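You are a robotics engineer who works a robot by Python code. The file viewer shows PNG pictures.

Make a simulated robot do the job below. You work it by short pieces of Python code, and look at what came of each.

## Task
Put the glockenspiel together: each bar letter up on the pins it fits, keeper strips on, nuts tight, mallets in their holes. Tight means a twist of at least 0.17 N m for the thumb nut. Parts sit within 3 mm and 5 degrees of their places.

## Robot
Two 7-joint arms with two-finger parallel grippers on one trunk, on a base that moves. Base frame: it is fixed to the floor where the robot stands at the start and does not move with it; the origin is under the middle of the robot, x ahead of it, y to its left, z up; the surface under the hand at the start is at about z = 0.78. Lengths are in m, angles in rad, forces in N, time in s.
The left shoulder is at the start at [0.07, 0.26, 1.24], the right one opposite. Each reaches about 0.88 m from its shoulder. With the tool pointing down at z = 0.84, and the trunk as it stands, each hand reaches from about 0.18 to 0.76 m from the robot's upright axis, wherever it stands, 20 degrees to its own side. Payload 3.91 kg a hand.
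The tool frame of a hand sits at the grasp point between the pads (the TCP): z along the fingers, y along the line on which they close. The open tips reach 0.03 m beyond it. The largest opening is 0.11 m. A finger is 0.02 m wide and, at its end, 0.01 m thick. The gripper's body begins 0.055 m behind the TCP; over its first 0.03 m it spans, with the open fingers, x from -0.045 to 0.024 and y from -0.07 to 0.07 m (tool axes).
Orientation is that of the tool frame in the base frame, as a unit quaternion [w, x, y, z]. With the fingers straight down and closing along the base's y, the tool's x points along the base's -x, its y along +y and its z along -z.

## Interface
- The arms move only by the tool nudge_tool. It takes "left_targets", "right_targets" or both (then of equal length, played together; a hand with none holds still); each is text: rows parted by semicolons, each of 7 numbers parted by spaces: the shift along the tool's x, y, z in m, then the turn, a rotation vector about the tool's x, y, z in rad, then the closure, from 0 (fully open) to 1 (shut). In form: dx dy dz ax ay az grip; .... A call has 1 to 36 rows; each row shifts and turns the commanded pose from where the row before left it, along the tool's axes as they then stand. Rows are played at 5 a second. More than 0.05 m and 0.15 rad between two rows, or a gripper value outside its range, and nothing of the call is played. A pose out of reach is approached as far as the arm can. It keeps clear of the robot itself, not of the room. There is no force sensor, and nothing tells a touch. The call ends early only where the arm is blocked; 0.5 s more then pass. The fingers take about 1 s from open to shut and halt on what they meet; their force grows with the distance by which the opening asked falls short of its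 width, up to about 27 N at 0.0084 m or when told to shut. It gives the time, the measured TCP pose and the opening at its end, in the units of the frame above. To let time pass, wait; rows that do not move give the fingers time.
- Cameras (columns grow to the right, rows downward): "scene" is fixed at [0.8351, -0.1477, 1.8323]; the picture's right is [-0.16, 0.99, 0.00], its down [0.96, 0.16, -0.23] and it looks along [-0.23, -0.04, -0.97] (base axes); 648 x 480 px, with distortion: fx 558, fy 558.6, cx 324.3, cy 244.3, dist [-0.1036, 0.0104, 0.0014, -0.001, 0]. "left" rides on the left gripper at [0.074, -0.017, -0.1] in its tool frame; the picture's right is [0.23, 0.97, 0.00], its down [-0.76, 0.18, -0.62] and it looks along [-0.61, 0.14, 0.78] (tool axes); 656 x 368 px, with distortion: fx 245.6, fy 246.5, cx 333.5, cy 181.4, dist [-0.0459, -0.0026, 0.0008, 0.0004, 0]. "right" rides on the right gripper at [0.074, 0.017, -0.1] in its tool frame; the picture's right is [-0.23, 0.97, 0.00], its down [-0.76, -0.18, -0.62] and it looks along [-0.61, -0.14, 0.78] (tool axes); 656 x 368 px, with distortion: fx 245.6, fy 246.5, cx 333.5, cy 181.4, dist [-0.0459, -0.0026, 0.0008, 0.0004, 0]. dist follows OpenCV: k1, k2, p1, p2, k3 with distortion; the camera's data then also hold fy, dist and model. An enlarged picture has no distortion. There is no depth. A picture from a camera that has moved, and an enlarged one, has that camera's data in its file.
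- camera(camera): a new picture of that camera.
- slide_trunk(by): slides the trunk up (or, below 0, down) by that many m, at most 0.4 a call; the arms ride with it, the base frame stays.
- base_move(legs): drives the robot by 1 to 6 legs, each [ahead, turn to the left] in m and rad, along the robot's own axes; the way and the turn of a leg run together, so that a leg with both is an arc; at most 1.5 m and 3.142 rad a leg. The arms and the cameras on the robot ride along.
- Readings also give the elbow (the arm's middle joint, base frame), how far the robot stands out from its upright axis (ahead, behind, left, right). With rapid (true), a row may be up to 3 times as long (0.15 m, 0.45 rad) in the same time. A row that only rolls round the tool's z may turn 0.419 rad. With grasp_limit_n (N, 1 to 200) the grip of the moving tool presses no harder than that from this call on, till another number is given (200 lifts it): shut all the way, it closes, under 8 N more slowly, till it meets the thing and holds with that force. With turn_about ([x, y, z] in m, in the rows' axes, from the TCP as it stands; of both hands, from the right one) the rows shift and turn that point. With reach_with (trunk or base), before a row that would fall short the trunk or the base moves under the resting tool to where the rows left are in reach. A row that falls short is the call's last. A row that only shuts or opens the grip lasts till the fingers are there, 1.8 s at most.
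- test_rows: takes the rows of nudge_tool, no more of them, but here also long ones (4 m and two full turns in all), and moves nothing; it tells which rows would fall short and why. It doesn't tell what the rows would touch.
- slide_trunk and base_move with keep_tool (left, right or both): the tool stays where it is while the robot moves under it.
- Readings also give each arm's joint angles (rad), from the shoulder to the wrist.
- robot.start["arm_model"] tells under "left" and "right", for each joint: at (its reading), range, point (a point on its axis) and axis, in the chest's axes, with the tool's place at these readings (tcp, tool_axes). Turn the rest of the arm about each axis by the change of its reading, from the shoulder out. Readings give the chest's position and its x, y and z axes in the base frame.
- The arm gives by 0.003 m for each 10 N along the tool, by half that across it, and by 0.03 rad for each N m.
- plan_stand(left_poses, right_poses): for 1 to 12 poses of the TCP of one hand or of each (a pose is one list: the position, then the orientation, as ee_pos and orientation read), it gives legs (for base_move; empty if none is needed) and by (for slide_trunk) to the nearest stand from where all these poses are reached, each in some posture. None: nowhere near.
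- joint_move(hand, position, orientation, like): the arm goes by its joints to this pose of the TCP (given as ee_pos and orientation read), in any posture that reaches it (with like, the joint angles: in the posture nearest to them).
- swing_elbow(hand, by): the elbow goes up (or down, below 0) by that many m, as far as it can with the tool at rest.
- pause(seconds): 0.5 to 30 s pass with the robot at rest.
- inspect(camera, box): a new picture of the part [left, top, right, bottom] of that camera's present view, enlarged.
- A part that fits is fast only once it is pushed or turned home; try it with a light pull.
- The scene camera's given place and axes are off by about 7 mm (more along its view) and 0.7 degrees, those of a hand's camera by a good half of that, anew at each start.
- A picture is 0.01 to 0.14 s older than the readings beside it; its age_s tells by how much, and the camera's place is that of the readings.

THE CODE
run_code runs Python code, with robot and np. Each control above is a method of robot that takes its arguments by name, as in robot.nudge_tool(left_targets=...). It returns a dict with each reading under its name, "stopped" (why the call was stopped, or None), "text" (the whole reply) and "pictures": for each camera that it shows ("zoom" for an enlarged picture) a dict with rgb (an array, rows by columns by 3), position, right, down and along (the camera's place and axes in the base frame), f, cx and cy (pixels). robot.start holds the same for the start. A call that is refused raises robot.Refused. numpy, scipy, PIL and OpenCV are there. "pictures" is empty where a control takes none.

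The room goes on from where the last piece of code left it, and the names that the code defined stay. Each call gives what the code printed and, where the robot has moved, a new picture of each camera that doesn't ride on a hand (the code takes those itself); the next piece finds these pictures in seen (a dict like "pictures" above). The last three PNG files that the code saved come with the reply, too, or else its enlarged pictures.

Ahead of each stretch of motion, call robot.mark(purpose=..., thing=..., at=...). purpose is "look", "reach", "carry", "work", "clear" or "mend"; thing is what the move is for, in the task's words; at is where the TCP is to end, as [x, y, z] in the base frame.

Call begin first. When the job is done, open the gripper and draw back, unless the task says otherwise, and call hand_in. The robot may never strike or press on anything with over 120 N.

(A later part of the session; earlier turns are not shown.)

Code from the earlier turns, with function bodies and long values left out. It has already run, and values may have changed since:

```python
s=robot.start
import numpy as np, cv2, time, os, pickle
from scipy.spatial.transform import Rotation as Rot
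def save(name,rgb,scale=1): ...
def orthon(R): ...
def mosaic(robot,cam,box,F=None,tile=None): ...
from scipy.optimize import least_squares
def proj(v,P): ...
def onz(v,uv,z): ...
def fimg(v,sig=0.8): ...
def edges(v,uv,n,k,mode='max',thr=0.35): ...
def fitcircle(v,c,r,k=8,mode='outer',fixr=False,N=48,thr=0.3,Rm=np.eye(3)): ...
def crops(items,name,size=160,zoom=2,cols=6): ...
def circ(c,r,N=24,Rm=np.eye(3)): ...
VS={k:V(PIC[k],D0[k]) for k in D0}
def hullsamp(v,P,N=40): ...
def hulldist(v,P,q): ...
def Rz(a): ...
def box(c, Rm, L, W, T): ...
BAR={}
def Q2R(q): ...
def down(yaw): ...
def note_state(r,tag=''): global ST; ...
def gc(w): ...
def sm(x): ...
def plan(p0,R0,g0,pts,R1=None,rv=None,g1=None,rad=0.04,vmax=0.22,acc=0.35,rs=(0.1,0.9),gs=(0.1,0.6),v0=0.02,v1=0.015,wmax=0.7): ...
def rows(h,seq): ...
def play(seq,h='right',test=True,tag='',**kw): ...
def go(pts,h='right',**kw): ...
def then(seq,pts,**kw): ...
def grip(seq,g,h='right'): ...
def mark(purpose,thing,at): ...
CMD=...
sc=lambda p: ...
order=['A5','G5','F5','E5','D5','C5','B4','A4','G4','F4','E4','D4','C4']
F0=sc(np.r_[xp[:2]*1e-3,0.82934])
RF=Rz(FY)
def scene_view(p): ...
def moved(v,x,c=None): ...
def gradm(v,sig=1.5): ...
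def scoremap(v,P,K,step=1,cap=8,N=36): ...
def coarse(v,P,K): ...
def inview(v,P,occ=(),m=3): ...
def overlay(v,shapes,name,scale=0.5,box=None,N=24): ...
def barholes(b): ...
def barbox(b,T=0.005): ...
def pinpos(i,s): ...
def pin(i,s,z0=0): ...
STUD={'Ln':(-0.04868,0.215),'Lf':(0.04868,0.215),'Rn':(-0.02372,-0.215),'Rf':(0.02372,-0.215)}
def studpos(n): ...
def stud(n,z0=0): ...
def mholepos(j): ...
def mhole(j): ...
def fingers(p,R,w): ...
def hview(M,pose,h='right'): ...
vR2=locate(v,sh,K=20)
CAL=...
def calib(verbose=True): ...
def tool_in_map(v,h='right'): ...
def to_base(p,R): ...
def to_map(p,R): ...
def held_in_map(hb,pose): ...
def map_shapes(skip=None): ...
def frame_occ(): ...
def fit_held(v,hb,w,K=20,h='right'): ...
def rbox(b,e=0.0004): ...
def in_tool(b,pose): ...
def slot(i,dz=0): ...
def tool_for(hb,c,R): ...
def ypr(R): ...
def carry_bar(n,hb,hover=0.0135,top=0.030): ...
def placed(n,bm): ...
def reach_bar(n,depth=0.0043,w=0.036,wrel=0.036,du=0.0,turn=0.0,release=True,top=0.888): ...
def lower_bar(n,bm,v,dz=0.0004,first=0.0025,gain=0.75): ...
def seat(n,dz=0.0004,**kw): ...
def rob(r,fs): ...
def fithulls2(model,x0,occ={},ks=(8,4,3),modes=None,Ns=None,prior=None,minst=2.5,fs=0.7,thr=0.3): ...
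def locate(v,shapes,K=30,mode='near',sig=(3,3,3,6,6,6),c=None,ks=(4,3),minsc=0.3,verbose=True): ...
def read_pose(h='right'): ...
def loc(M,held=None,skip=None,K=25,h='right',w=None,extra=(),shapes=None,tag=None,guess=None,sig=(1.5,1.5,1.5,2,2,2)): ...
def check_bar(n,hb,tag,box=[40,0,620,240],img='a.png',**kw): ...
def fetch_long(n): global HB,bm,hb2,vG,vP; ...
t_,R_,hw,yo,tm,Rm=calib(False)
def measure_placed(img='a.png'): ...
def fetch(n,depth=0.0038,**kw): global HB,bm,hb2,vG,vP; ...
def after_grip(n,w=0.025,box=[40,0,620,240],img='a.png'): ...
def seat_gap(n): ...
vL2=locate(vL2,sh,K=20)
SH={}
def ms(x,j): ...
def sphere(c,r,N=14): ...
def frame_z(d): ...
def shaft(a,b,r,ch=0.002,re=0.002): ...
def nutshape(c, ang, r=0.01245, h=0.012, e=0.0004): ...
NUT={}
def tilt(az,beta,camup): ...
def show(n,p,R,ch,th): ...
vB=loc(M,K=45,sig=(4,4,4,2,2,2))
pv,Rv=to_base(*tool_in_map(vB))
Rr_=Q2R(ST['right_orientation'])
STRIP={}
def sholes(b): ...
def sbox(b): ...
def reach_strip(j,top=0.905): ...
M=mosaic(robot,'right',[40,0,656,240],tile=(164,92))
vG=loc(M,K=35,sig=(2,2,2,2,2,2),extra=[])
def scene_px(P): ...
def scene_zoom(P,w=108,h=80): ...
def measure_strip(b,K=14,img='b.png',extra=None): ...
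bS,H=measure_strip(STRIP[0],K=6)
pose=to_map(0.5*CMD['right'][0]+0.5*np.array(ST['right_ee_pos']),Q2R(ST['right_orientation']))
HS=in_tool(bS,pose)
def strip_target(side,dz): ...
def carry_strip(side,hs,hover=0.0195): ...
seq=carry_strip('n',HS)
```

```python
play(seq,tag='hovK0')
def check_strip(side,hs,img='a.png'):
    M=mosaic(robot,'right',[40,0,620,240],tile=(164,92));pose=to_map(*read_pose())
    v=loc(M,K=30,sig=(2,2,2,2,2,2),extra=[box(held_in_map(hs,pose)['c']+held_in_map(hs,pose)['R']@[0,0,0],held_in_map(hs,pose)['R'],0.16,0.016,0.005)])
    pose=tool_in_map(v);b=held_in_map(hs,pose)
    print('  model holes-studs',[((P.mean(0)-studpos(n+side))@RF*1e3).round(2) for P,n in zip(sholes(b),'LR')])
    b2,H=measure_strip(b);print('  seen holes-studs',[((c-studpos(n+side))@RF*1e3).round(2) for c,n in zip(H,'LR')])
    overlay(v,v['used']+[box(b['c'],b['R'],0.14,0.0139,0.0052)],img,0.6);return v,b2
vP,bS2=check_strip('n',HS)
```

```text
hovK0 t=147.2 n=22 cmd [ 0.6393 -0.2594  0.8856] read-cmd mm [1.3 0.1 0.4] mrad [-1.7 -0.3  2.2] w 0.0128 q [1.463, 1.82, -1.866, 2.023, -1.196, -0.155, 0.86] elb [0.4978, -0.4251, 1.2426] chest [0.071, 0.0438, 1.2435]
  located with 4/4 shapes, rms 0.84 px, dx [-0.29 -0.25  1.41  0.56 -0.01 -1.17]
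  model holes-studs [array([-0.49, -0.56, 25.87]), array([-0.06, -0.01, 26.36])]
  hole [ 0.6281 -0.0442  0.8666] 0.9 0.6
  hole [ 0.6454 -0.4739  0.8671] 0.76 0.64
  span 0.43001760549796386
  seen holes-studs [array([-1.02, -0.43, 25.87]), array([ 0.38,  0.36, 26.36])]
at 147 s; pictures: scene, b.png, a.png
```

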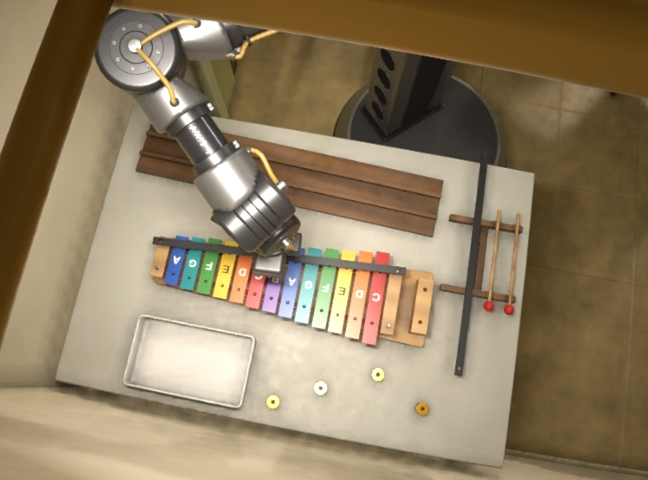

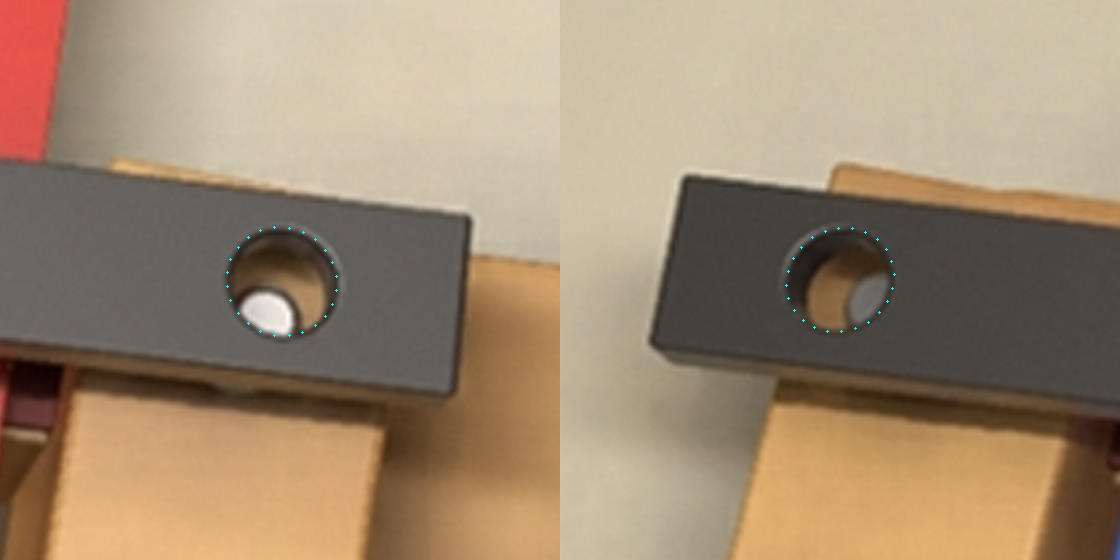

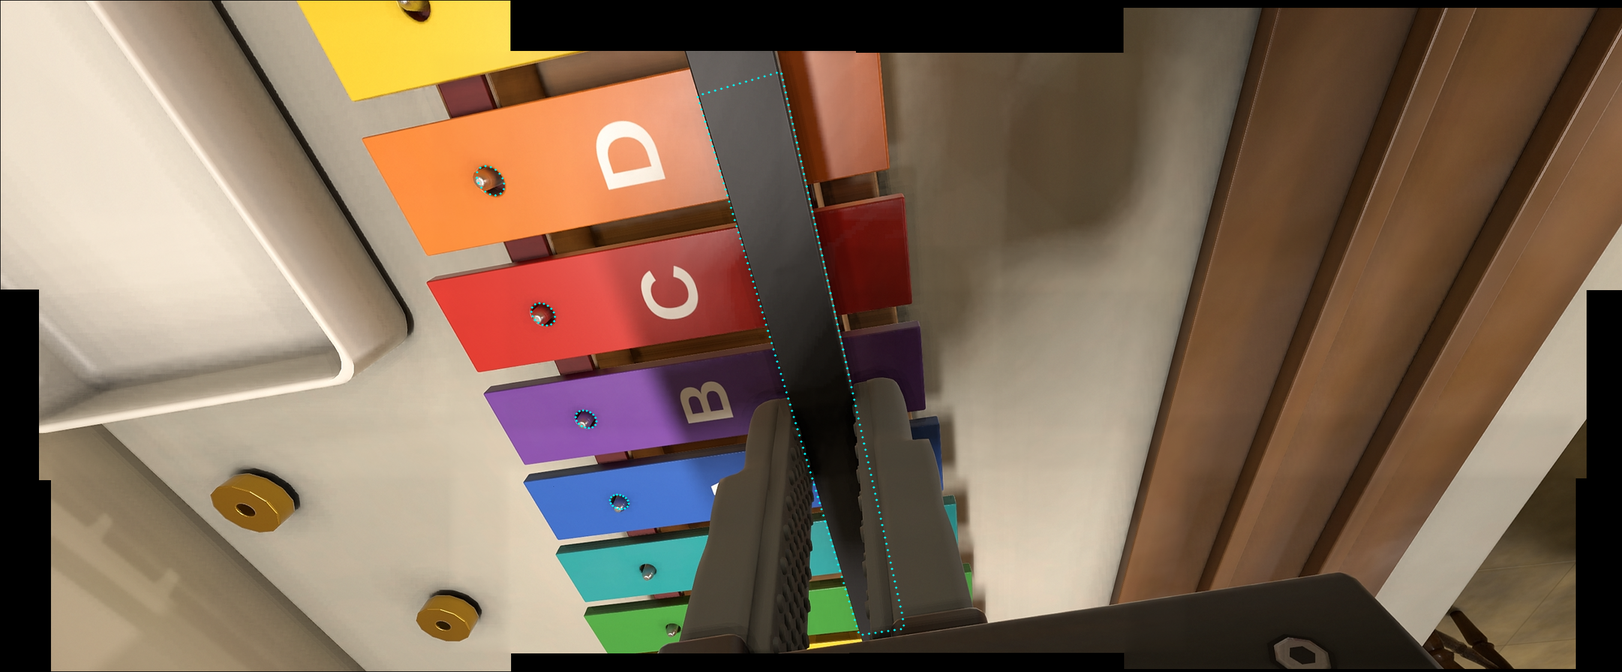

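```python
def lower_strip(side,b,dz,first=0.003,gain=1.0,step=0.003):
    c1,R1=strip_target(side,dz);p0,R0,g=CMD['right'];a=ypr(R1@b['R'].T)[2]*1e-3*gain;d=Rm@(c1-b['c']);d[:2]*=gain
    pe=p0+d;R=Rz(a)@R0;z0=p0[2]-first;nz=max(1,int(np.ceil((z0-pe[2])/step)));mark('carry','keeper strip',pe)
    return [(np.r_[pe[:2],z0],R,g)]+[(np.r_[pe[:2],z0+(pe[2]-z0)*k/nz],R,g) for k in range(1,nz+1)]
bS2['c'][2]-=0.0006
play(lower_strip('n',bS2,0.009,first=0.002),tag='midK0')
b3=dict(bS2);b3['c'],b3['R']=strip_target('n',0.009)
b3,H=measure_strip(b3,K=6);print([((c-studpos(n+'n'))@RF*1e3).round(2) for c,n in zip(H,'LR')])
```

```text
midK0 t=148.5 n=5 cmd [ 0.6397 -0.2594  0.8743] read-cmd mm [-0.2  0.4  0.5] mrad [-1.6 -3.1 -1.5] w 0.0128 q [1.449, 1.805, -1.901, 2.011, -1.148, -0.168, 0.86] elb [0.5034, -0.4213, 1.244] chest [0.071, 0.0438, 1.2435]
  hole [ 0.6291 -0.0434  0.855 ] 0.8 0.55
  hole [ 0.6436 -0.4735  0.855 ] 0.74 0.54
  span 0.4303372740096619
[array([-0.01,  0.44, 14.2 ]), array([-1.49,  0.74, 14.2 ])]
at 149 s; pictures: scene, b.png
```

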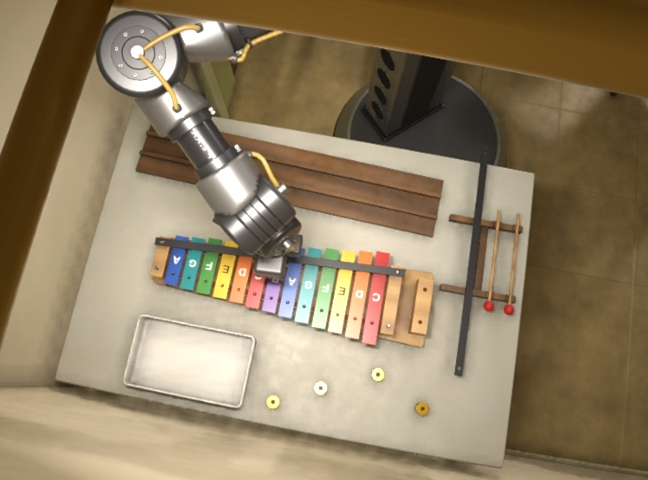

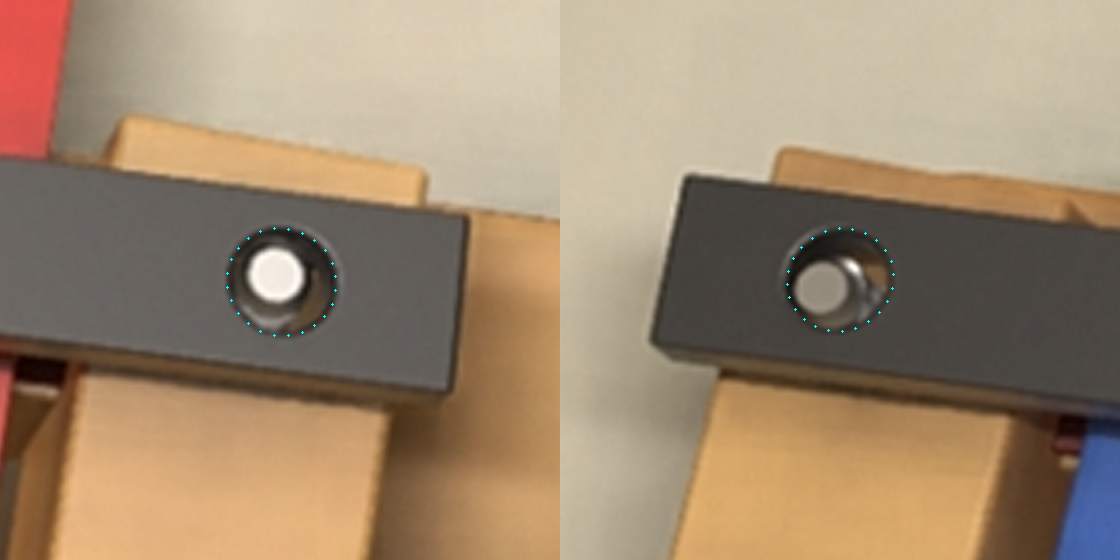

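```python
play(lower_strip('n',b3,0.0003,first=0.003,gain=0.6),tag='lowK0')
b4=dict(b3);b4['c'],b4['R']=strip_target('n',0.0003)
b4,H=measure_strip(b4,K=6,img='c.png');print([((c-studpos(n+'n'))@RF*1e3).round(2) for c,n in zip(H,'LR')])
mark('clear','keeper strip',CMD['right'][0]);play(grip([],gc(0.027)),tag='release',test=False)
play(reach_strip(1,top=0.903),tag='gripK1',grasp_limit_n=200)
bS,H=measure_strip(STRIP[1],K=6);bS['yaw']=0.
pose=to_map(0.5*CMD['right'][0]+0.5*np.array(ST['right_ee_pos']),Q2R(ST['right_orientation']))
HS=in_tool(bS,pose);print(HS['c']*1e3,ypr(HS['R']@np.diag([1,-1,-1.])))
```

```text
lowK0 t=149.4 n=3 cmd [ 0.6401 -0.2597  0.8656] read-cmd mm [-0.  -0.9 -0.1] mrad [-1.7 -0.3 -6.3] w 0.0128 q [1.436, 1.794, -1.929, 1.993, -1.108, -0.173, 0.852] elb [0.5067, -0.4182, 1.2415] chest [0.0709, 0.0439, 1.2435]
  hole [ 0.6289 -0.0427  0.8463] 0.68 0.78
  hole [ 0.6433 -0.4757  0.8463] 0.75 1.37
  span 0.43320404893213144
[array([-0.23,  1.09,  5.5 ]), array([-1.7 , -1.47,  5.5 ])]
release t=150.2 n=1 cmd [ 0.6401 -0.2597  0.8656] read-cmd mm [ 0.3 -1.  -0.4] mrad [ 1.1 -0.2  2.1] w 0.0271 q [1.435, 1.792, -1.929, 1.99, -1.107, -0.171, 0.841] elb [0.5067, -0.4182, 1.2415] chest [0.0709, 0.0439, 1.2435]
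gripK1 t=155.1 n=21 cmd [0.5633 0.101  0.8247] read-cmd mm [0.4 0.3 0. ] mrad [ 1.2 -4.8  2.9] w 0.013 q [1.443, 0.738, -2.011, 2.049, -1.138, -0.323, 0.438] elb [0.6702, -0.079, 1.1886] chest [0.0711, 0.0422, 1.2421]
  hole [0.3469 0.1055 0.8043] 0.43 0.43
  hole [0.7768 0.0995 0.8043] 0.64 0.39
  span 0.43001567364074883
[-0.3012 -0.6752 22.5059] [-1.2 -4.8  1. ]
at 155 s; pictures: scene, c.png, b.png
```

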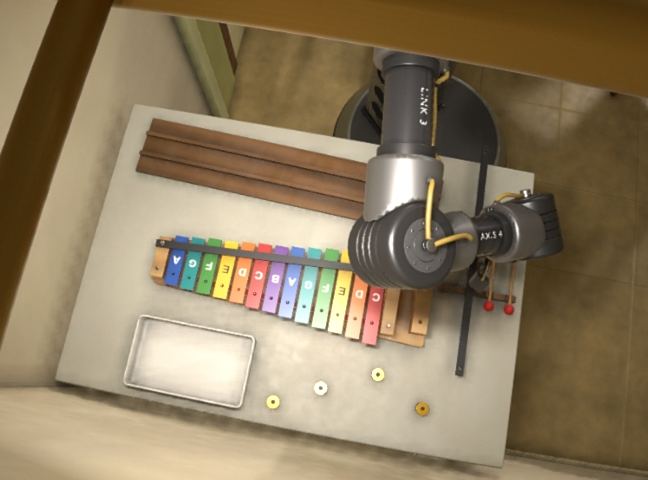

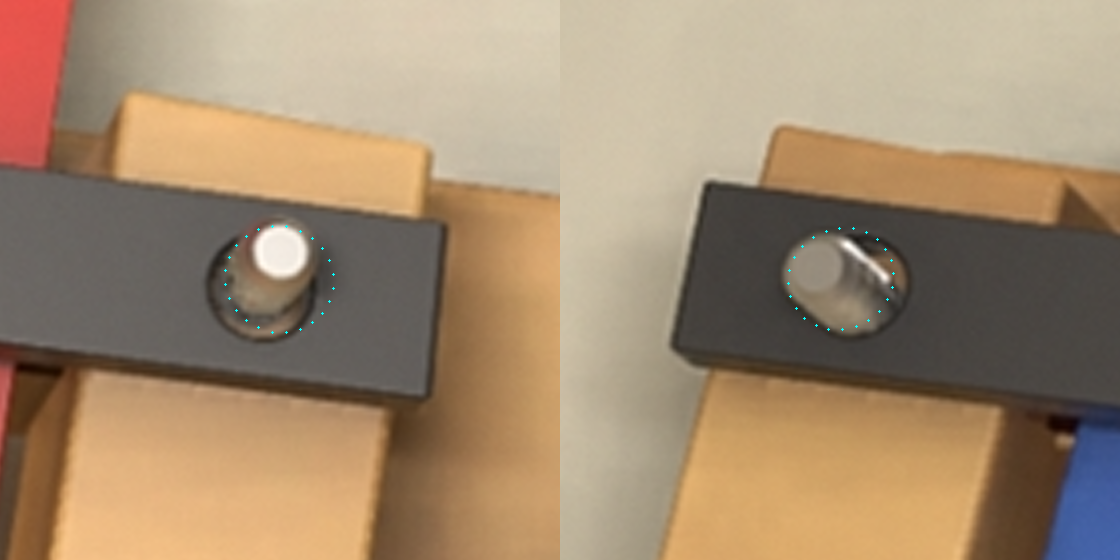

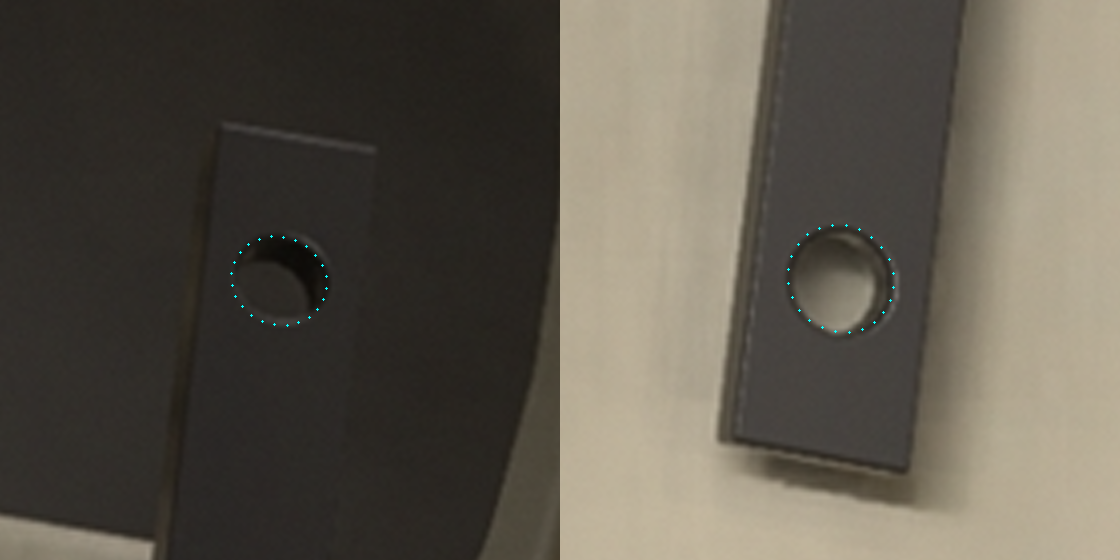

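```python
HS['c'][1]=-0.0002
play(carry_strip('f',HS,hover=0.0188),tag='hovK1')
vP,bS2=check_strip('f',HS)
```

```text
hovK1 t=160.3 n=24 cmd [ 0.7117 -0.261   0.8851] read-cmd mm [ 0.2  1.8 -0.5] mrad [-6.  -1.8  4.3] w 0.0129 q [1.574, 1.693, -1.908, 1.747, -1.246, -0.07, 0.85] elb [0.5368, -0.3979, 1.2284] chest [0.0715, 0.0434, 1.2407]
Traceback (most recent call last):
  File "code65", line 4, in <module>
    vP,bS2=check_strip('f',HS)
           ~~~~~~~~~~~^^^^^^^^
  File "code62", line 5, in check_strip
    v=loc(M,K=30,sig=(2,2,2,2,2,2),extra=[box(held_in_map(hs,pose)['c']+held_in_map(hs,pose)['R']@[0,0,0],held_in_map(hs,pose)['R'],0.16,0.016,0.005)])
ValueError: need at least one array to concatenate
at 160 s; pictures: scene, 891_zoom.png, 892_zoom.png, 893_zoom.png
```

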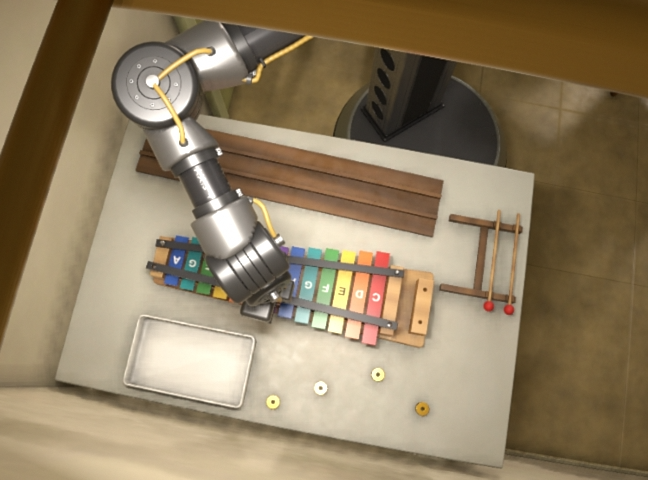

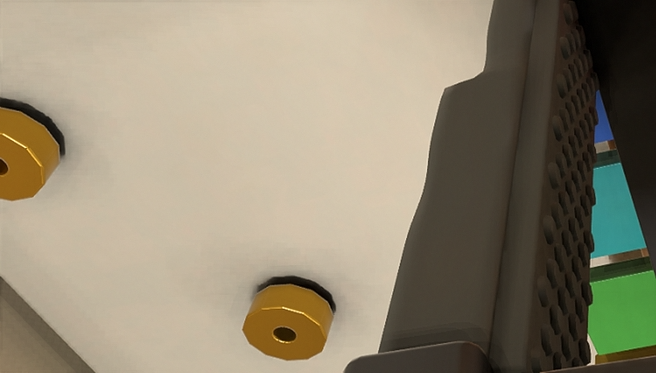

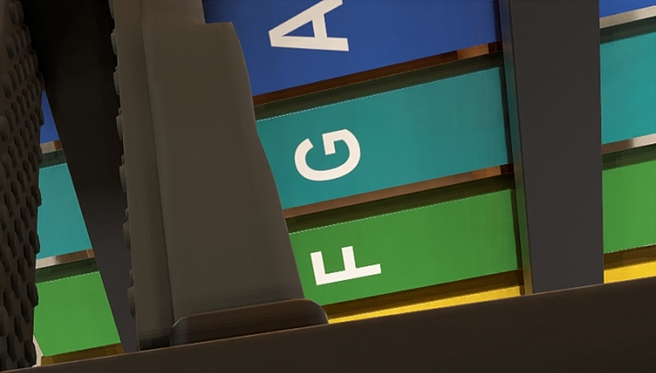

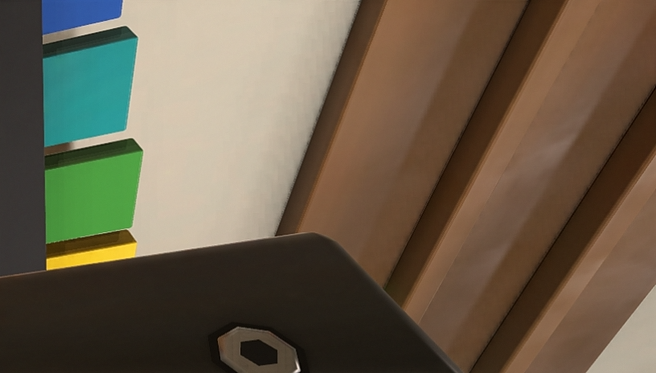

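```python
pose=to_map(0.5*CMD['right'][0]+0.5*np.array(ST['right_ee_pos'])+[0,0,0.0003],Q2R(ST['right_orientation']));b=held_in_map(HS,pose)
print('model',[((P.mean(0)-studpos(n+'f'))@RF*1e3).round(2) for P,n in zip(sholes(b),'LR')])
bS2,H=measure_strip(b);print('seen',[((c-studpos(n+'f'))@RF*1e3).round(2) for c,n in zip(H,'LR')])
```

```text
model [array([-0.83,  0.53, 22.81]), array([ 1.07,  0.96, 25.33])]
  hole [ 0.7246 -0.0451  0.8636] 0.88 0.43
  hole [ 0.6921 -0.4747  0.8661] 0.78 0.79
  span 0.43081444062762037
seen [array([-1.85,  0.72, 22.81]), array([-0.35,  0.55, 25.33])]
at 160 s; pictures: b.png
```

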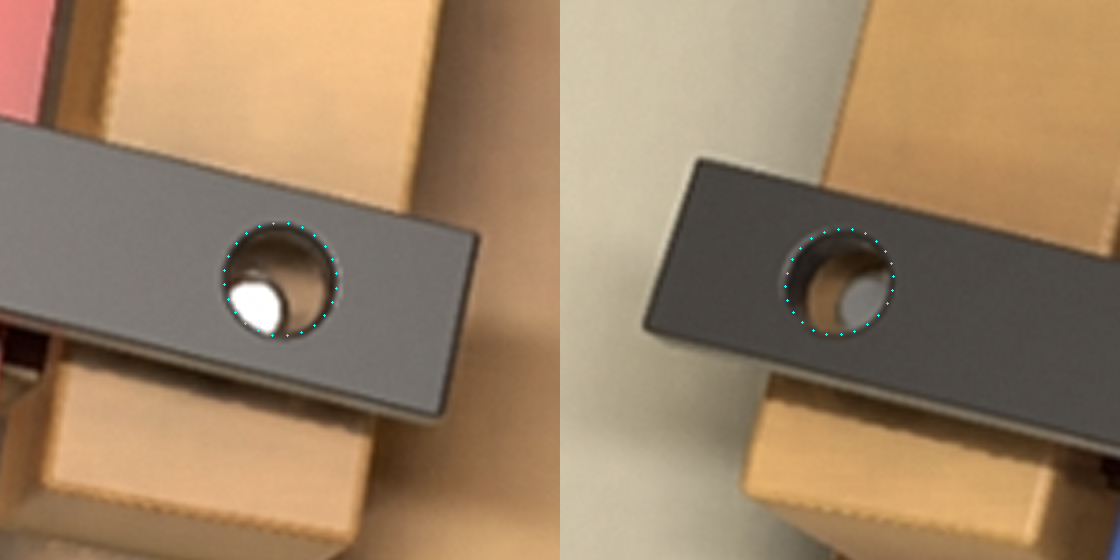

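```python
c1,R1=strip_target('f',0.009);p0,R0,g=CMD['right'];a=ypr(R1@bS2['R'].T);print(a)
d=Rm@(c1-bS2['c']);pe=p0+d;R=Rot.from_rotvec([0.004,0,a[2]*0.55e-3]).as_matrix()@R0
mark('carry','keeper strip',pe)
zs=np.linspace(p0[2]-0.001,pe[2],5)
play([(np.r_[pe[:2],z_],R,g) for z_ in zs],tag='midK1')
b3=dict(bS2);b3['c'],b3['R']=strip_target('f',0.009)
b3,H=measure_strip(b3,K=6);print([((c-studpos(n+'f'))@RF*1e3).round(2) for c,n in zip(H,'LR')])
```

```text
[ 5.8 -0.5 -3.5]
midK1 t=161.5 n=5 cmd [ 0.7128 -0.2616  0.8752] read-cmd mm [-0.5 -1.3  0.8] mrad [-4.3  0.8  4.8] w 0.0129 q [1.555, 1.686, -1.93, 1.724, -1.201, -0.059, 0.836] elb [0.5416, -0.3944, 1.2279] chest [0.0712, 0.0433, 1.2407]
  hole [ 0.7262 -0.0467  0.855 ] 0.99 0.55
  hole [ 0.6931 -0.4761  0.855 ] 0.63 0.29
  span 0.43070452334763754
[array([-0.31, -0.83, 14.2 ]), array([ 0.66, -0.87, 14.2 ])]
at 162 s; pictures: scene, b.png
```

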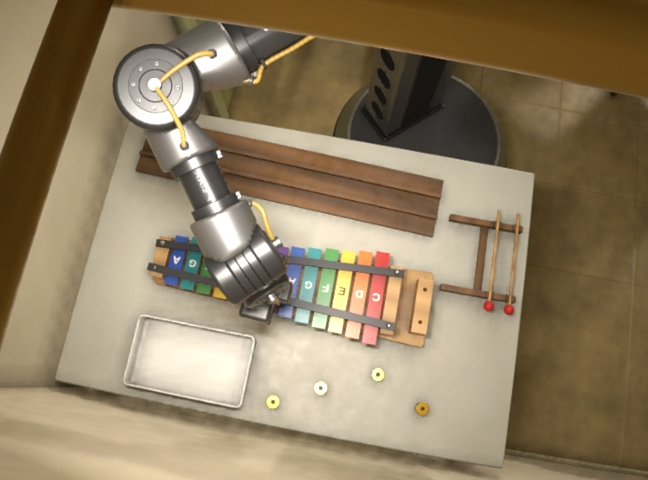

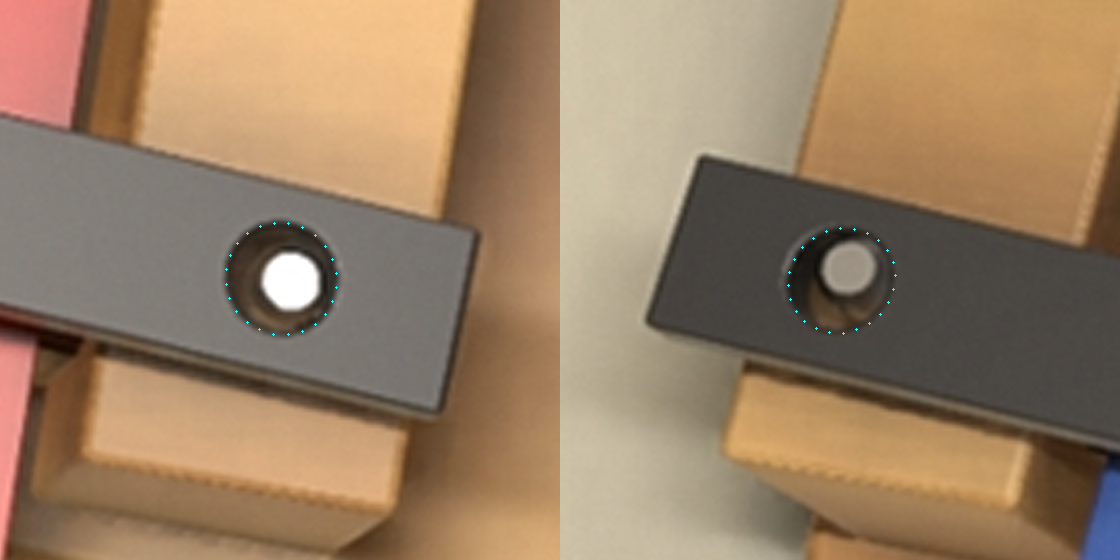

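```python
play(lower_strip('f',b3,0.0,first=0.003,gain=0.6),tag='lowK1')
mark('clear','keeper strip',CMD['right'][0]);play(grip([],gc(0.030)),tag='release',test=False)
SL=scene_view(mosaic(robot,'scene',[300,240,445,355]));SRr=scene_view(mosaic(robot,'scene',[135,225,243,305]))
save('a.png',SL['rgb'],1.3);save('b.png',SRr['rgb'],1.3)
```

```text
lowK1 t=162.5 n=3 cmd [ 0.7127 -0.2611  0.8662] read-cmd mm [-0.5 -1.4  0.8] mrad [-4.3  0.8  7.7] w 0.0129 q [1.536, 1.676, -1.953, 1.717, -1.159, -0.061, 0.836] elb [0.5437, -0.3953, 1.2282] chest [0.0714, 0.0433, 1.2407]
release t=163.0 n=1 cmd [ 0.7127 -0.2611  0.8662] read-cmd mm [-0.1 -1.3  0.5] mrad [-4.4 -2.  -2.3] w 0.0301 q [1.536, 1.674, -1.953, 1.714, -1.157, -0.059, 0.843] elb [0.5435, -0.3923, 1.2285] chest [0.0713, 0.0434, 1.2407]
at 163 s; pictures: scene, a.png, b.png
```

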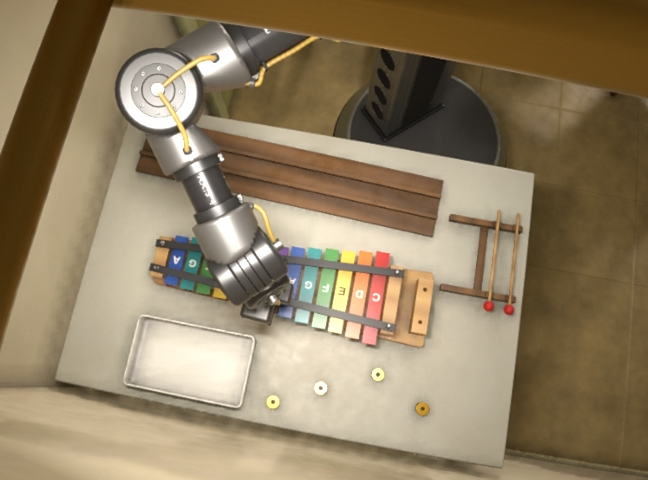

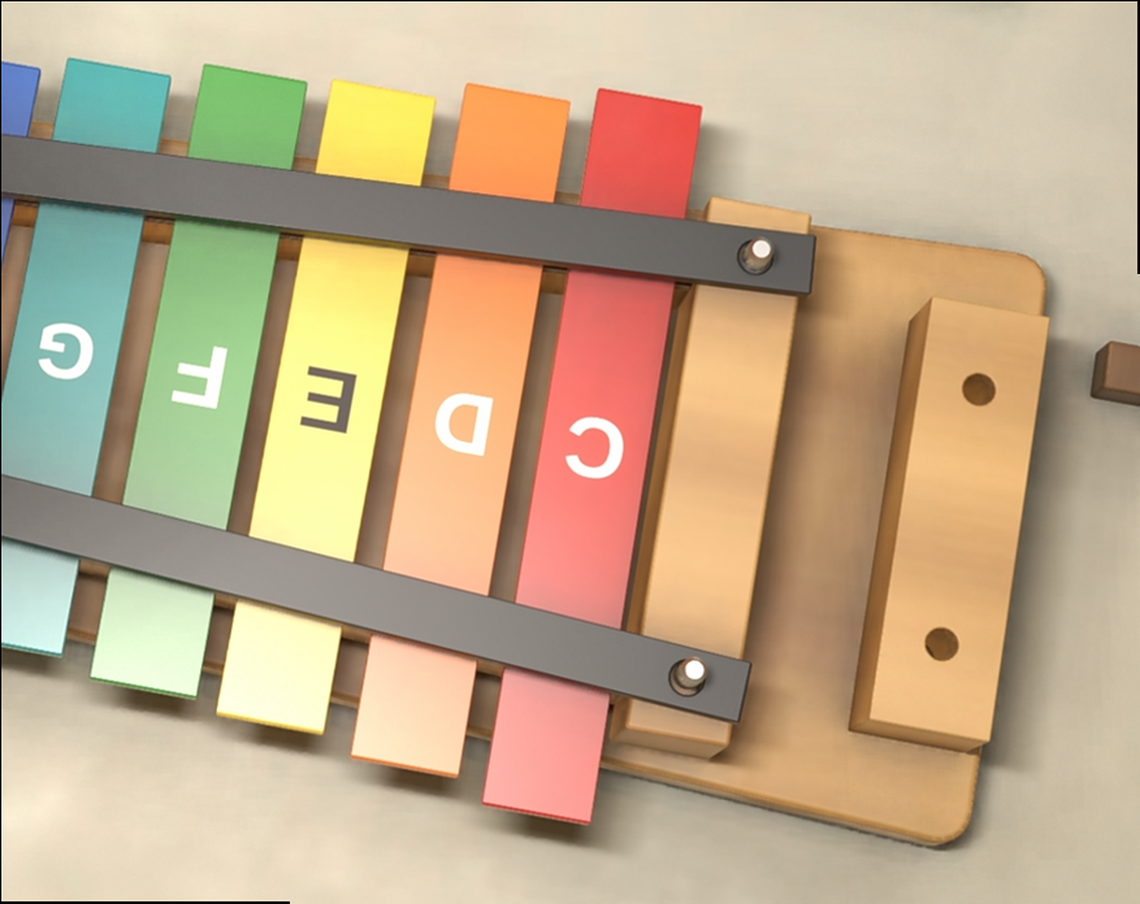

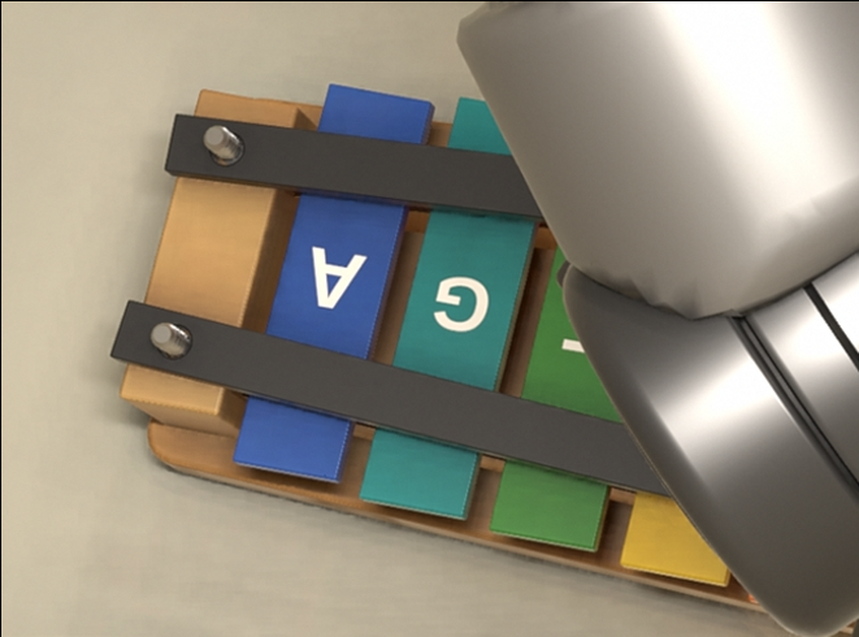

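```python
lib10='''
def mkbox(c,R,L,W,T,**k): return dict(c=np.array(c,float),R=np.array(R),L=L,W=W,T=T,**k)
def hits(b,o,P,eps=0.0006):
    """is the segment from o to each P cut by the box b"""
    h=np.array([b['L'],b['W'],b['T']])/2;c=b['c']-b['R'][:,2]*b['T']/2
    a=(o-c)@b['R'];d=(P-o)@b['R'];L=np.linalg.norm(d,axis=1);d=np.where(abs(d)<1e-12,1e-12,d)
    t1=(-h-a)/d;t2=(h-a)/d;tn=np.minimum(t1,t2).max(1);tf=np.maximum(t1,t2).min(1)
    return (tn<tf)&(tn<1-eps/L)&(tf>0)
def grow(b,m): return dict(b,c=b['c']+b['R'][:,2]*m,L=b['L']+2*m,W=b['W']+2*m,T=b['T']+2*m)
def boxedges(b,o,step=0.002,bev=0.00012):
    """sample points (local), tangents (local) of top edges that are silhouettes or creases"""
    a=(o-b['c'])@b['R'];P=[];T=[];S=[];l,w=b['L']/2,b['W']/2
    for ax,s in((0,-1),(0,1),(1,-1),(1,1)):
        h=(l,w)[ax];g=(w,l)[ax];n=max(2,int(2*g/step));t=np.linspace(-g+0.0012,g-0.0012,n)
        p=np.zeros((n,3));p[:,ax]=s*(h-bev);p[:,1-ax]=t;p[:,2]=-bev;tt=np.zeros((n,3));tt[:,1-ax]=1
        P.append(p);T.append(tt);S.append(np.full(n,s*a[ax]<h))
    return np.concatenate(P),np.concatenate(T),np.concatenate(S)
def visible_edges(v,name,OBJ,occ=(),step=0.002,m=0.0007,maxd=9,crease=False):
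    b=OBJ[name];P,T,S=boxedges(b,v['t'],step);W=P@b['R'].T+b['c'];ok=(S|crease)&(((W-v['t'])@v['R'])[:,2]>0.03)&(np.linalg.norm(W-v['t'],axis=1)<maxd)
    for n2,b2 in OBJ.items():
        if n2!=name: ok&=~hits(grow(b2,m) if b2['c'][2]>b['c'][2]+0.002 else b2,v['t'],W)
    uv=proj(v,W);H,Wd=v['rgb'].shape[:2];ok&=(uv.min(1)>8)&(uv[:,0]<Wd-8)&(uv[:,1]<H-8)
    for O in occ: ok&=hulldist(v,O,uv)>6
    return P[ok],T[ok]
def edge_obs(v,W,TW,k,mode='near',minst=3,thr=0.45):
    if len(W)==0: return np.zeros(0,bool),np.zeros((0,2)),np.zeros((0,2))
    uv=proj(v,W);t=proj(v,W+TW*1e-4)-uv;n=np.stack([t[:,1],-t[:,0]],1);n/=np.linalg.norm(n,axis=1,keepdims=True)
    off,st=edges(v,uv,n,k,mode,thr);ok=st>minst;return ok,(uv+off[:,None]*n)[ok],n[ok]
def irls(g,x,prior,fs=0.7):
    for s in(3,1.5,1,1):
        w=1/np.sqrt(1+(g(x)/(fs*s))**2);x=least_squares(lambda x:np.r_[g(x)*w,prior(x)],x,max_nfev=6).x
    return x,float(np.median(abs(g(x)))*1.48)
def fit_obj(name,OBJ,views,free=('x','y','yaw'),ks=(6,3,3),sig=None,crease=True):
    b0=dict(OBJ[name]);keys=list(free);sig=np.array(sig if sig is not None else [2.]*len(keys),float)
    def mk(x):
        d=dict(zip(keys,x*1e-3));b=dict(b0);b['c']=b0['c']+b0['R']@[d.get('x',0),d.get('y',0),d.get('z',0)];b['R']=Rz(d.get('yaw',0))@b0['R'];b['L']=b0['L']+d.get('L',0);b['W']=b0['W']+d.get('W',0);return b
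    def world(b,P): return (P*[b['L']/b0['L'],b['W']/b0['W'],1])@b['R'].T+b['c']
    x=np.zeros(len(keys));E=[(v,)+visible_edges(v,name,OBJ,occ,crease=crease) for v,occ in views]
    for k in ks:
        b=mk(x);O=[]
        for v,P,T in E:
            ok,q,n=edge_obs(v,world(b,P),T@b['R'].T,k)
            if ok.any(): O.append((v,P[ok],q,n))
        if not O: print(name,'unseen');return
        g=lambda x:np.concatenate([((proj(v,world(mk(x),P))-q)*n).sum(1) for v,P,q,n in O])
        x,e=irls(g,x,lambda x:x/sig)
    OBJ[name]=mk(x);print(name,dict(zip(keys,x.round(2).tolist())),'n',len(g(x)),'rms %.2f'%e)
def locate_edges(v,OBJ,names,shapes,occ,c,sig=(1.5,1.5,1.5,2,2,2),ks=(14,8,4,3),maxd=0.3,verbose=True):
    fimg(v);sig=np.array(sig,float);x=np.zeros(6);W=[];T=[]
    for n in names:
        P,t=visible_edges(v,n,OBJ,occ,maxd=maxd,m=0.0015);b=OBJ[n];W.append(P@b['R'].T+b['c']);T.append(t@b['R'].T)
    W=np.concatenate(W);T=np.concatenate(T);sh=[P for P in shapes if inview(v,P,occ,m=8)]
    # coarse: shift of the picture that lays the most edges on the model
    gx,gy=gradm(v,2.0);uv=proj(v,W);t=proj(v,W+T*1e-4)-uv;nn=np.stack([t[:,1],-t[:,0]],1);nn/=np.linalg.norm(nn,axis=1,keepdims=True)
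    for P in sh:
        a,b=hullsamp(v,P,24);uv=np.r_[uv,a];nn=np.r_[nn,b]
    K=24;d=np.arange(-K,K+1,2);S=np.zeros((len(d),len(d)));H,Wd=gx.shape[:2]
    for p,n in zip(uv,nn):
        xs=np.clip(np.round(p[0]+d).astype(int),0,Wd-1);ys=np.clip(np.round(p[1]+d).astype(int),0,H-1)
        S+=np.clip(np.linalg.norm(gx[np.ix_(ys,xs)]*n[0]+gy[np.ix_(ys,xs)]*n[1],axis=-1),0,8)
    j,i=np.unravel_index(cv2.GaussianBlur(S,(0,0),1).argmax(),S.shape);uv0=proj(v,W)+[d[i],d[j]]
    x=least_squares(lambda x:np.r_[(proj(moved(v,x,c),W)-uv0).ravel()/np.sqrt(len(W))/3,x/sig],x).x
    for k in ks:
        w=moved(v,x,c);ok,q,n=edge_obs(w,W,T,k,mode='max' if k>6 else 'near');Q=[]
        for P in sh:
            a,b=hullsamp(w,P,40);off,st=edges(w,a,b,min(k,8),'near',0.35);Q.append((a+off[:,None]*b)[st>2.5])
        def g(x):
            w=moved(v,x,c);return np.concatenate([((proj(w,W[ok])-q)*n).sum(1)]+[hulldist(w,P,a) for P,a in zip(sh,Q) if len(a)])
        x,e=irls(g,x,lambda x:x/sig*2.0,fs=max(0.7,k/6))
    if verbose: print('  edges %d/%d, shapes %d, rms %.2f, dx'%(ok.sum(),len(W),len(sh),e),x.round(2))
    w=moved(v,x,c);w['used']=sh;w['pts']=W;return w
def show_edges(v,name,shapes=(),scale=0.6,W=None,bx=None,gamma=1):
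    w=dict(v);im=v['rgb'].copy() if gamma==1 else (255*(v['rgb']/255.)**gamma).astype(np.uint8)
    for p in proj(v,v['pts'] if W is None else W): cv2.circle(im,(int(round(p[0]*16)),int(round(p[1]*16))),20,(255,0,255),-1,cv2.LINE_AA,4)
    w['rgb']=im;overlay(w,list(v.get('used',[]))+list(shapes),name,scale,box=bx)
'''
open('lib10.py','w').write(lib10); exec(lib10)
OBJ={'blkL':mkbox(F0+RF@[0,0.2145,0.0114],RF,0.125,0.024,0.045),'blkR':mkbox(F0+RF@[0,-0.2145,0.0114],RF,0.075,0.024,0.045),'blkM':mkbox(F0+RF@[0,0.2718,0.0048],RF,0.100,0.027,0.038)}
CV={n:v for n,v,_ in CAL};fo=lambda v,w=0.026:fingers(*tool_in_map(v),w)
heldocc=lambda v:[box(tool_in_map(v)[0]+[0,0,-0.02],tool_in_map(v)[1]@np.diag([1,-1,-1.]),0.2,0.03,0.012)]
vw=[(VS['S'],[]),(VS['L'],[]),(vL2,[]),(vR2,fo(vR2,0.11))]
for n in('blkL','blkM'): fit_obj(n,OBJ,vw+[(CV[k],fo(CV[k])+heldocc(CV[k])) for k in('hSG4','hSE4')],free=('x','y','z','L','W'))
fit_obj('blkR',OBJ,vw+[(CV[k],fo(CV[k])+heldocc(CV[k])) for k in('hS4','hSF5')]+[(CV['hSG5'],fo(CV['hSG5'],0.098))],free=('x','y','z','L','W'))
for n in OBJ: print(n,(OBJ[n]['c']-F0)@RF*1e3,OBJ[n]['L'],OBJ[n]['W'])
for side in 'nf':
    c,R=strip_target(side,0);OBJ['K'+side]=mkbox(c,R,0.457,0.014,0.0052)
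for n,b in BAR.items(): OBJ[n]=mkbox(b['c'],Rz(b['yaw']),b['L'],0.025,0.005)
for n in STUD: OBJ['s'+n]=mkbox(studpos(n)+[0,0,0.0154],RF,0.006,0.006,0.0102)
armR=[box(np.array([0.69,-0.335,0.84]),np.eye(3),0.4,0.17,0.001)]
for n in('Kn','Kf'): fit_obj(n,OBJ,[(SL,[]),(SRr,armR)],free=('x','y','yaw','L','W'),sig=[1,1,4,1,.3])
for n in order[8:]: fit_obj(n,OBJ,[(SL,[])],sig=[1,1,10])
for n in order[:3]: fit_obj(n,OBJ,[(SRr,armR)],sig=[1,1,10])
for v,occ,f_ in((SL,[],'a.png'),(SRr,armR,'b.png')):
    W=np.concatenate([visible_edges(v,n,OBJ,occ,crease=True)[0]@OBJ[n]['R'].T+OBJ[n]['c'] for n in OBJ if n[0]!='s']);show_edges(v,f_,[stud(n,0.0052) for n in STUD],1.4,W)
```

```text
blkL {'x': -0.07, 'y': 0.4, 'z': -0.57, 'L': 0.1, 'W': -0.39} n 830 rms 0.60
blkM {'x': 0.01, 'y': 0.08, 'z': 0.09, 'L': -0.19, 'W': 0.92} n 652 rms 0.35
blkR {'x': -0.09, 'y': -0.34, 'z': -0.35, 'L': 0.21, 'W': -0.4} n 499 rms 0.73
blkL [ -0.0728 214.9029  10.8325] 0.12509698513464587 0.023611137349288432
blkR [  -0.0923 -214.8358   11.0465] 0.0752086241347887 0.023599100525657682
blkM [  0.0146 271.8832   4.8945] 0.09981396699327125 0.027915530639165673
Kn {'x': 0.45, 'y': -0.28, 'yaw': 0.56, 'L': 0.43, 'W': -0.1} n 267 rms 0.19
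Kf {'x': 0.32, 'y': -0.04, 'yaw': -3.18, 'L': 1.21, 'W': -0.1} n 242 rms 0.23
G4 {'x': 0.04, 'y': -0.67, 'yaw': 3.7} n 100 rms 0.41
F4 {'x': -0.31, 'y': 0.35, 'yaw': 6.39} n 137 rms 0.44
E4 {'x': -0.02, 'y': 0.0, 'yaw': -0.44} n 141 rms 0.19
D4 {'x': -0.51, 'y': 0.18, 'yaw': 4.78} n 148 rms 0.17
C4 {'x': -0.31, 'y': 0.07, 'yaw': -0.03} n 160 rms 0.38
A5 {'x': 0.04, 'y': 0.01, 'yaw': 0.07} n 80 rms 0.26
G5 {'x': 0.04, 'y': 0.06, 'yaw': 0.08} n 38 rms 0.15
F5 unseen
at 163 s; pictures: a.png, b.png
```

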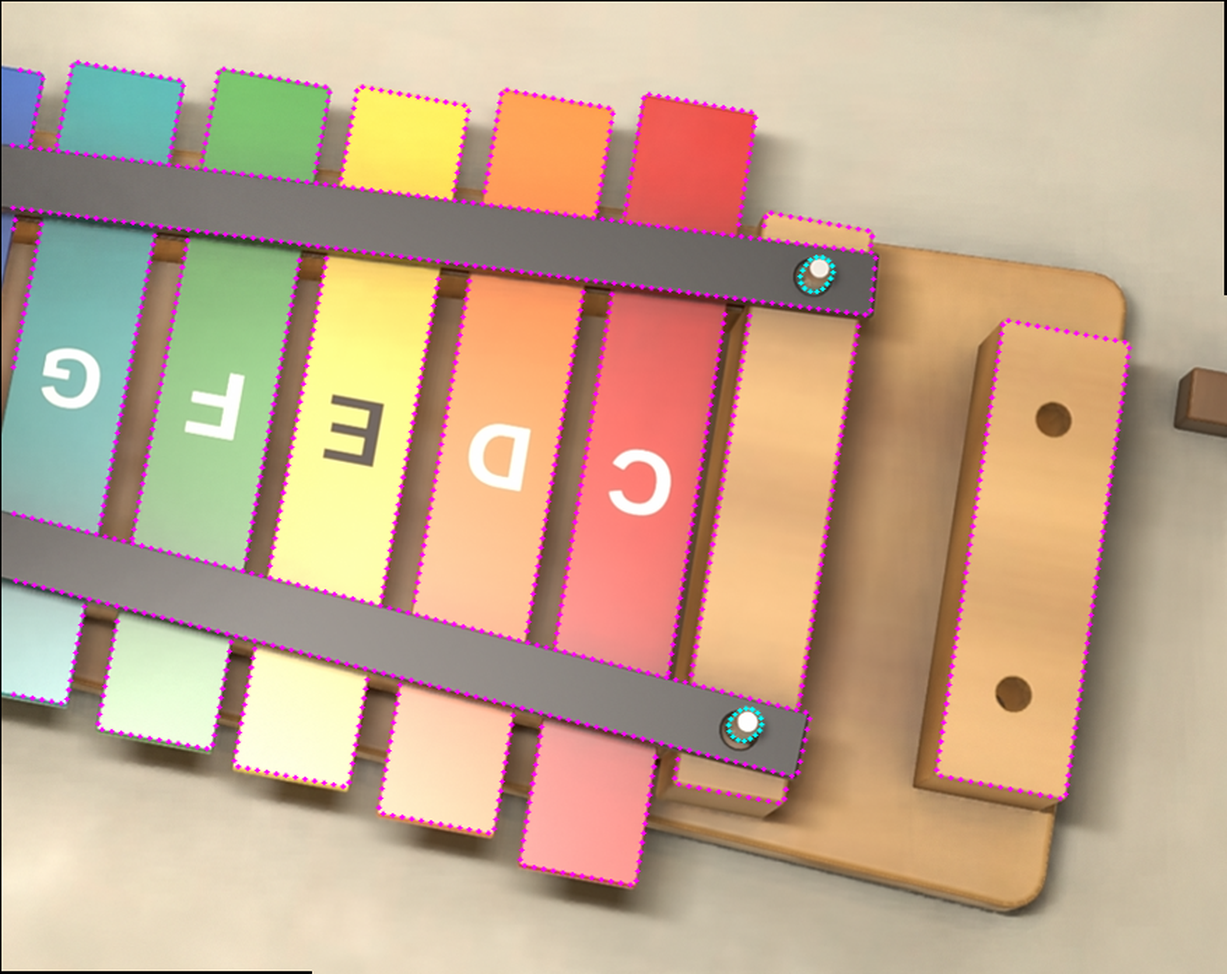

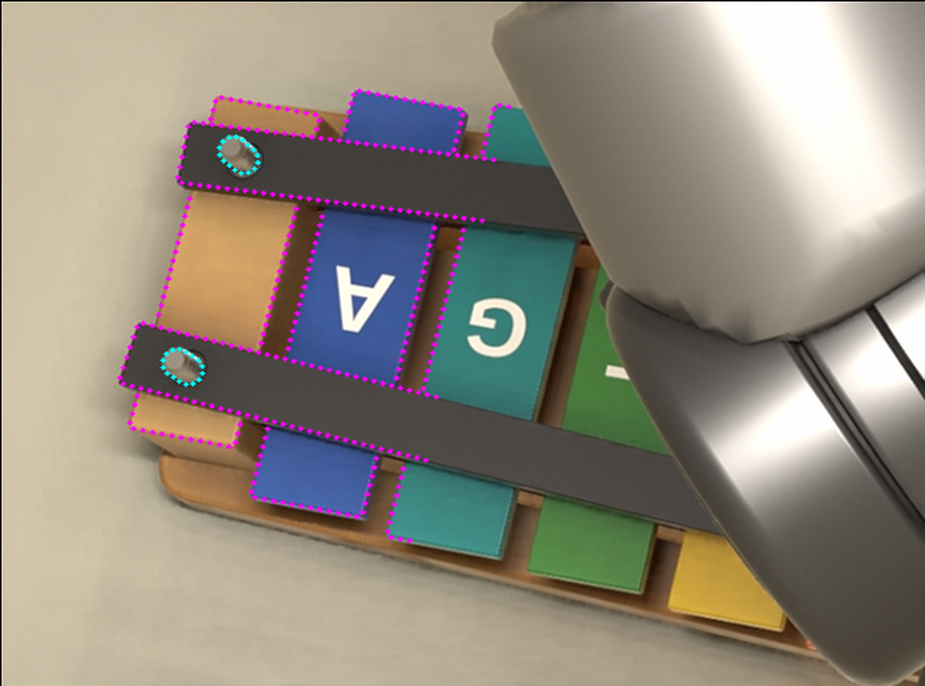

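```python
it=[]
def polytop(c,ang,r=0.01225): 
    a=ang+np.arange(12)*np.pi/6;return np.stack([r*np.cos(a),r*np.sin(a),0*a],1)+c
for j in NUT:
    n=NUT[j];n['c'][2]=0.7957;v=scene_zoom(n['c']);bestf=None
    for a0 in np.arange(0,523,65):
        mod=lambda x:[(v,polytop(np.r_[x[:2]*1e-3,0.7957],x[2]*1e-3,x[3]*1e-3))]
        x,e,Q=fithulls2(mod,np.r_[n['c'][:2]*1e3,a0,12.0],ks=(5,3),modes=['max'],Ns=[144])
        if bestf is None or e<bestf[1]: bestf=(x,e)
    x,e=bestf;print(j,x.round(2),round(e,2),'corner angle',np.degrees(x[2]*1e-3%(np.pi/6)).round(1),'old',np.degrees(n['ang']).round(1),n['c'])
    n['c']=np.r_[x[:2]*1e-3,0.7957];n['ang']=x[2]*1e-3%(np.pi/6)
    it.append((v,proj(v,n['c']),proj(v,mod(x)[0][1])))
crops(it,'a.png',size=110,zoom=3.4,cols=4)
```

```text
0 [ 890.25 -227.11  190.74   11.87] 0.09 corner angle 10.9 old 11.4 [ 0.8902 -0.2268  0.7957]
1 [ 851.81 -146.19   61.66   11.85] 0.09 corner angle 3.5 old 29.5 [ 0.8518 -0.1461  0.7957]
2 [ 811.26  -46.85 -211.82   11.86] 0.16 corner angle 17.9 old 19.1 [ 0.811  -0.0468  0.7957]
3 [858.8   42.31 654.97  12.  ] 0.25 corner angle 7.5 old 8.2 [0.8587 0.0424 0.7957]
at 163 s; pictures: a.png
```

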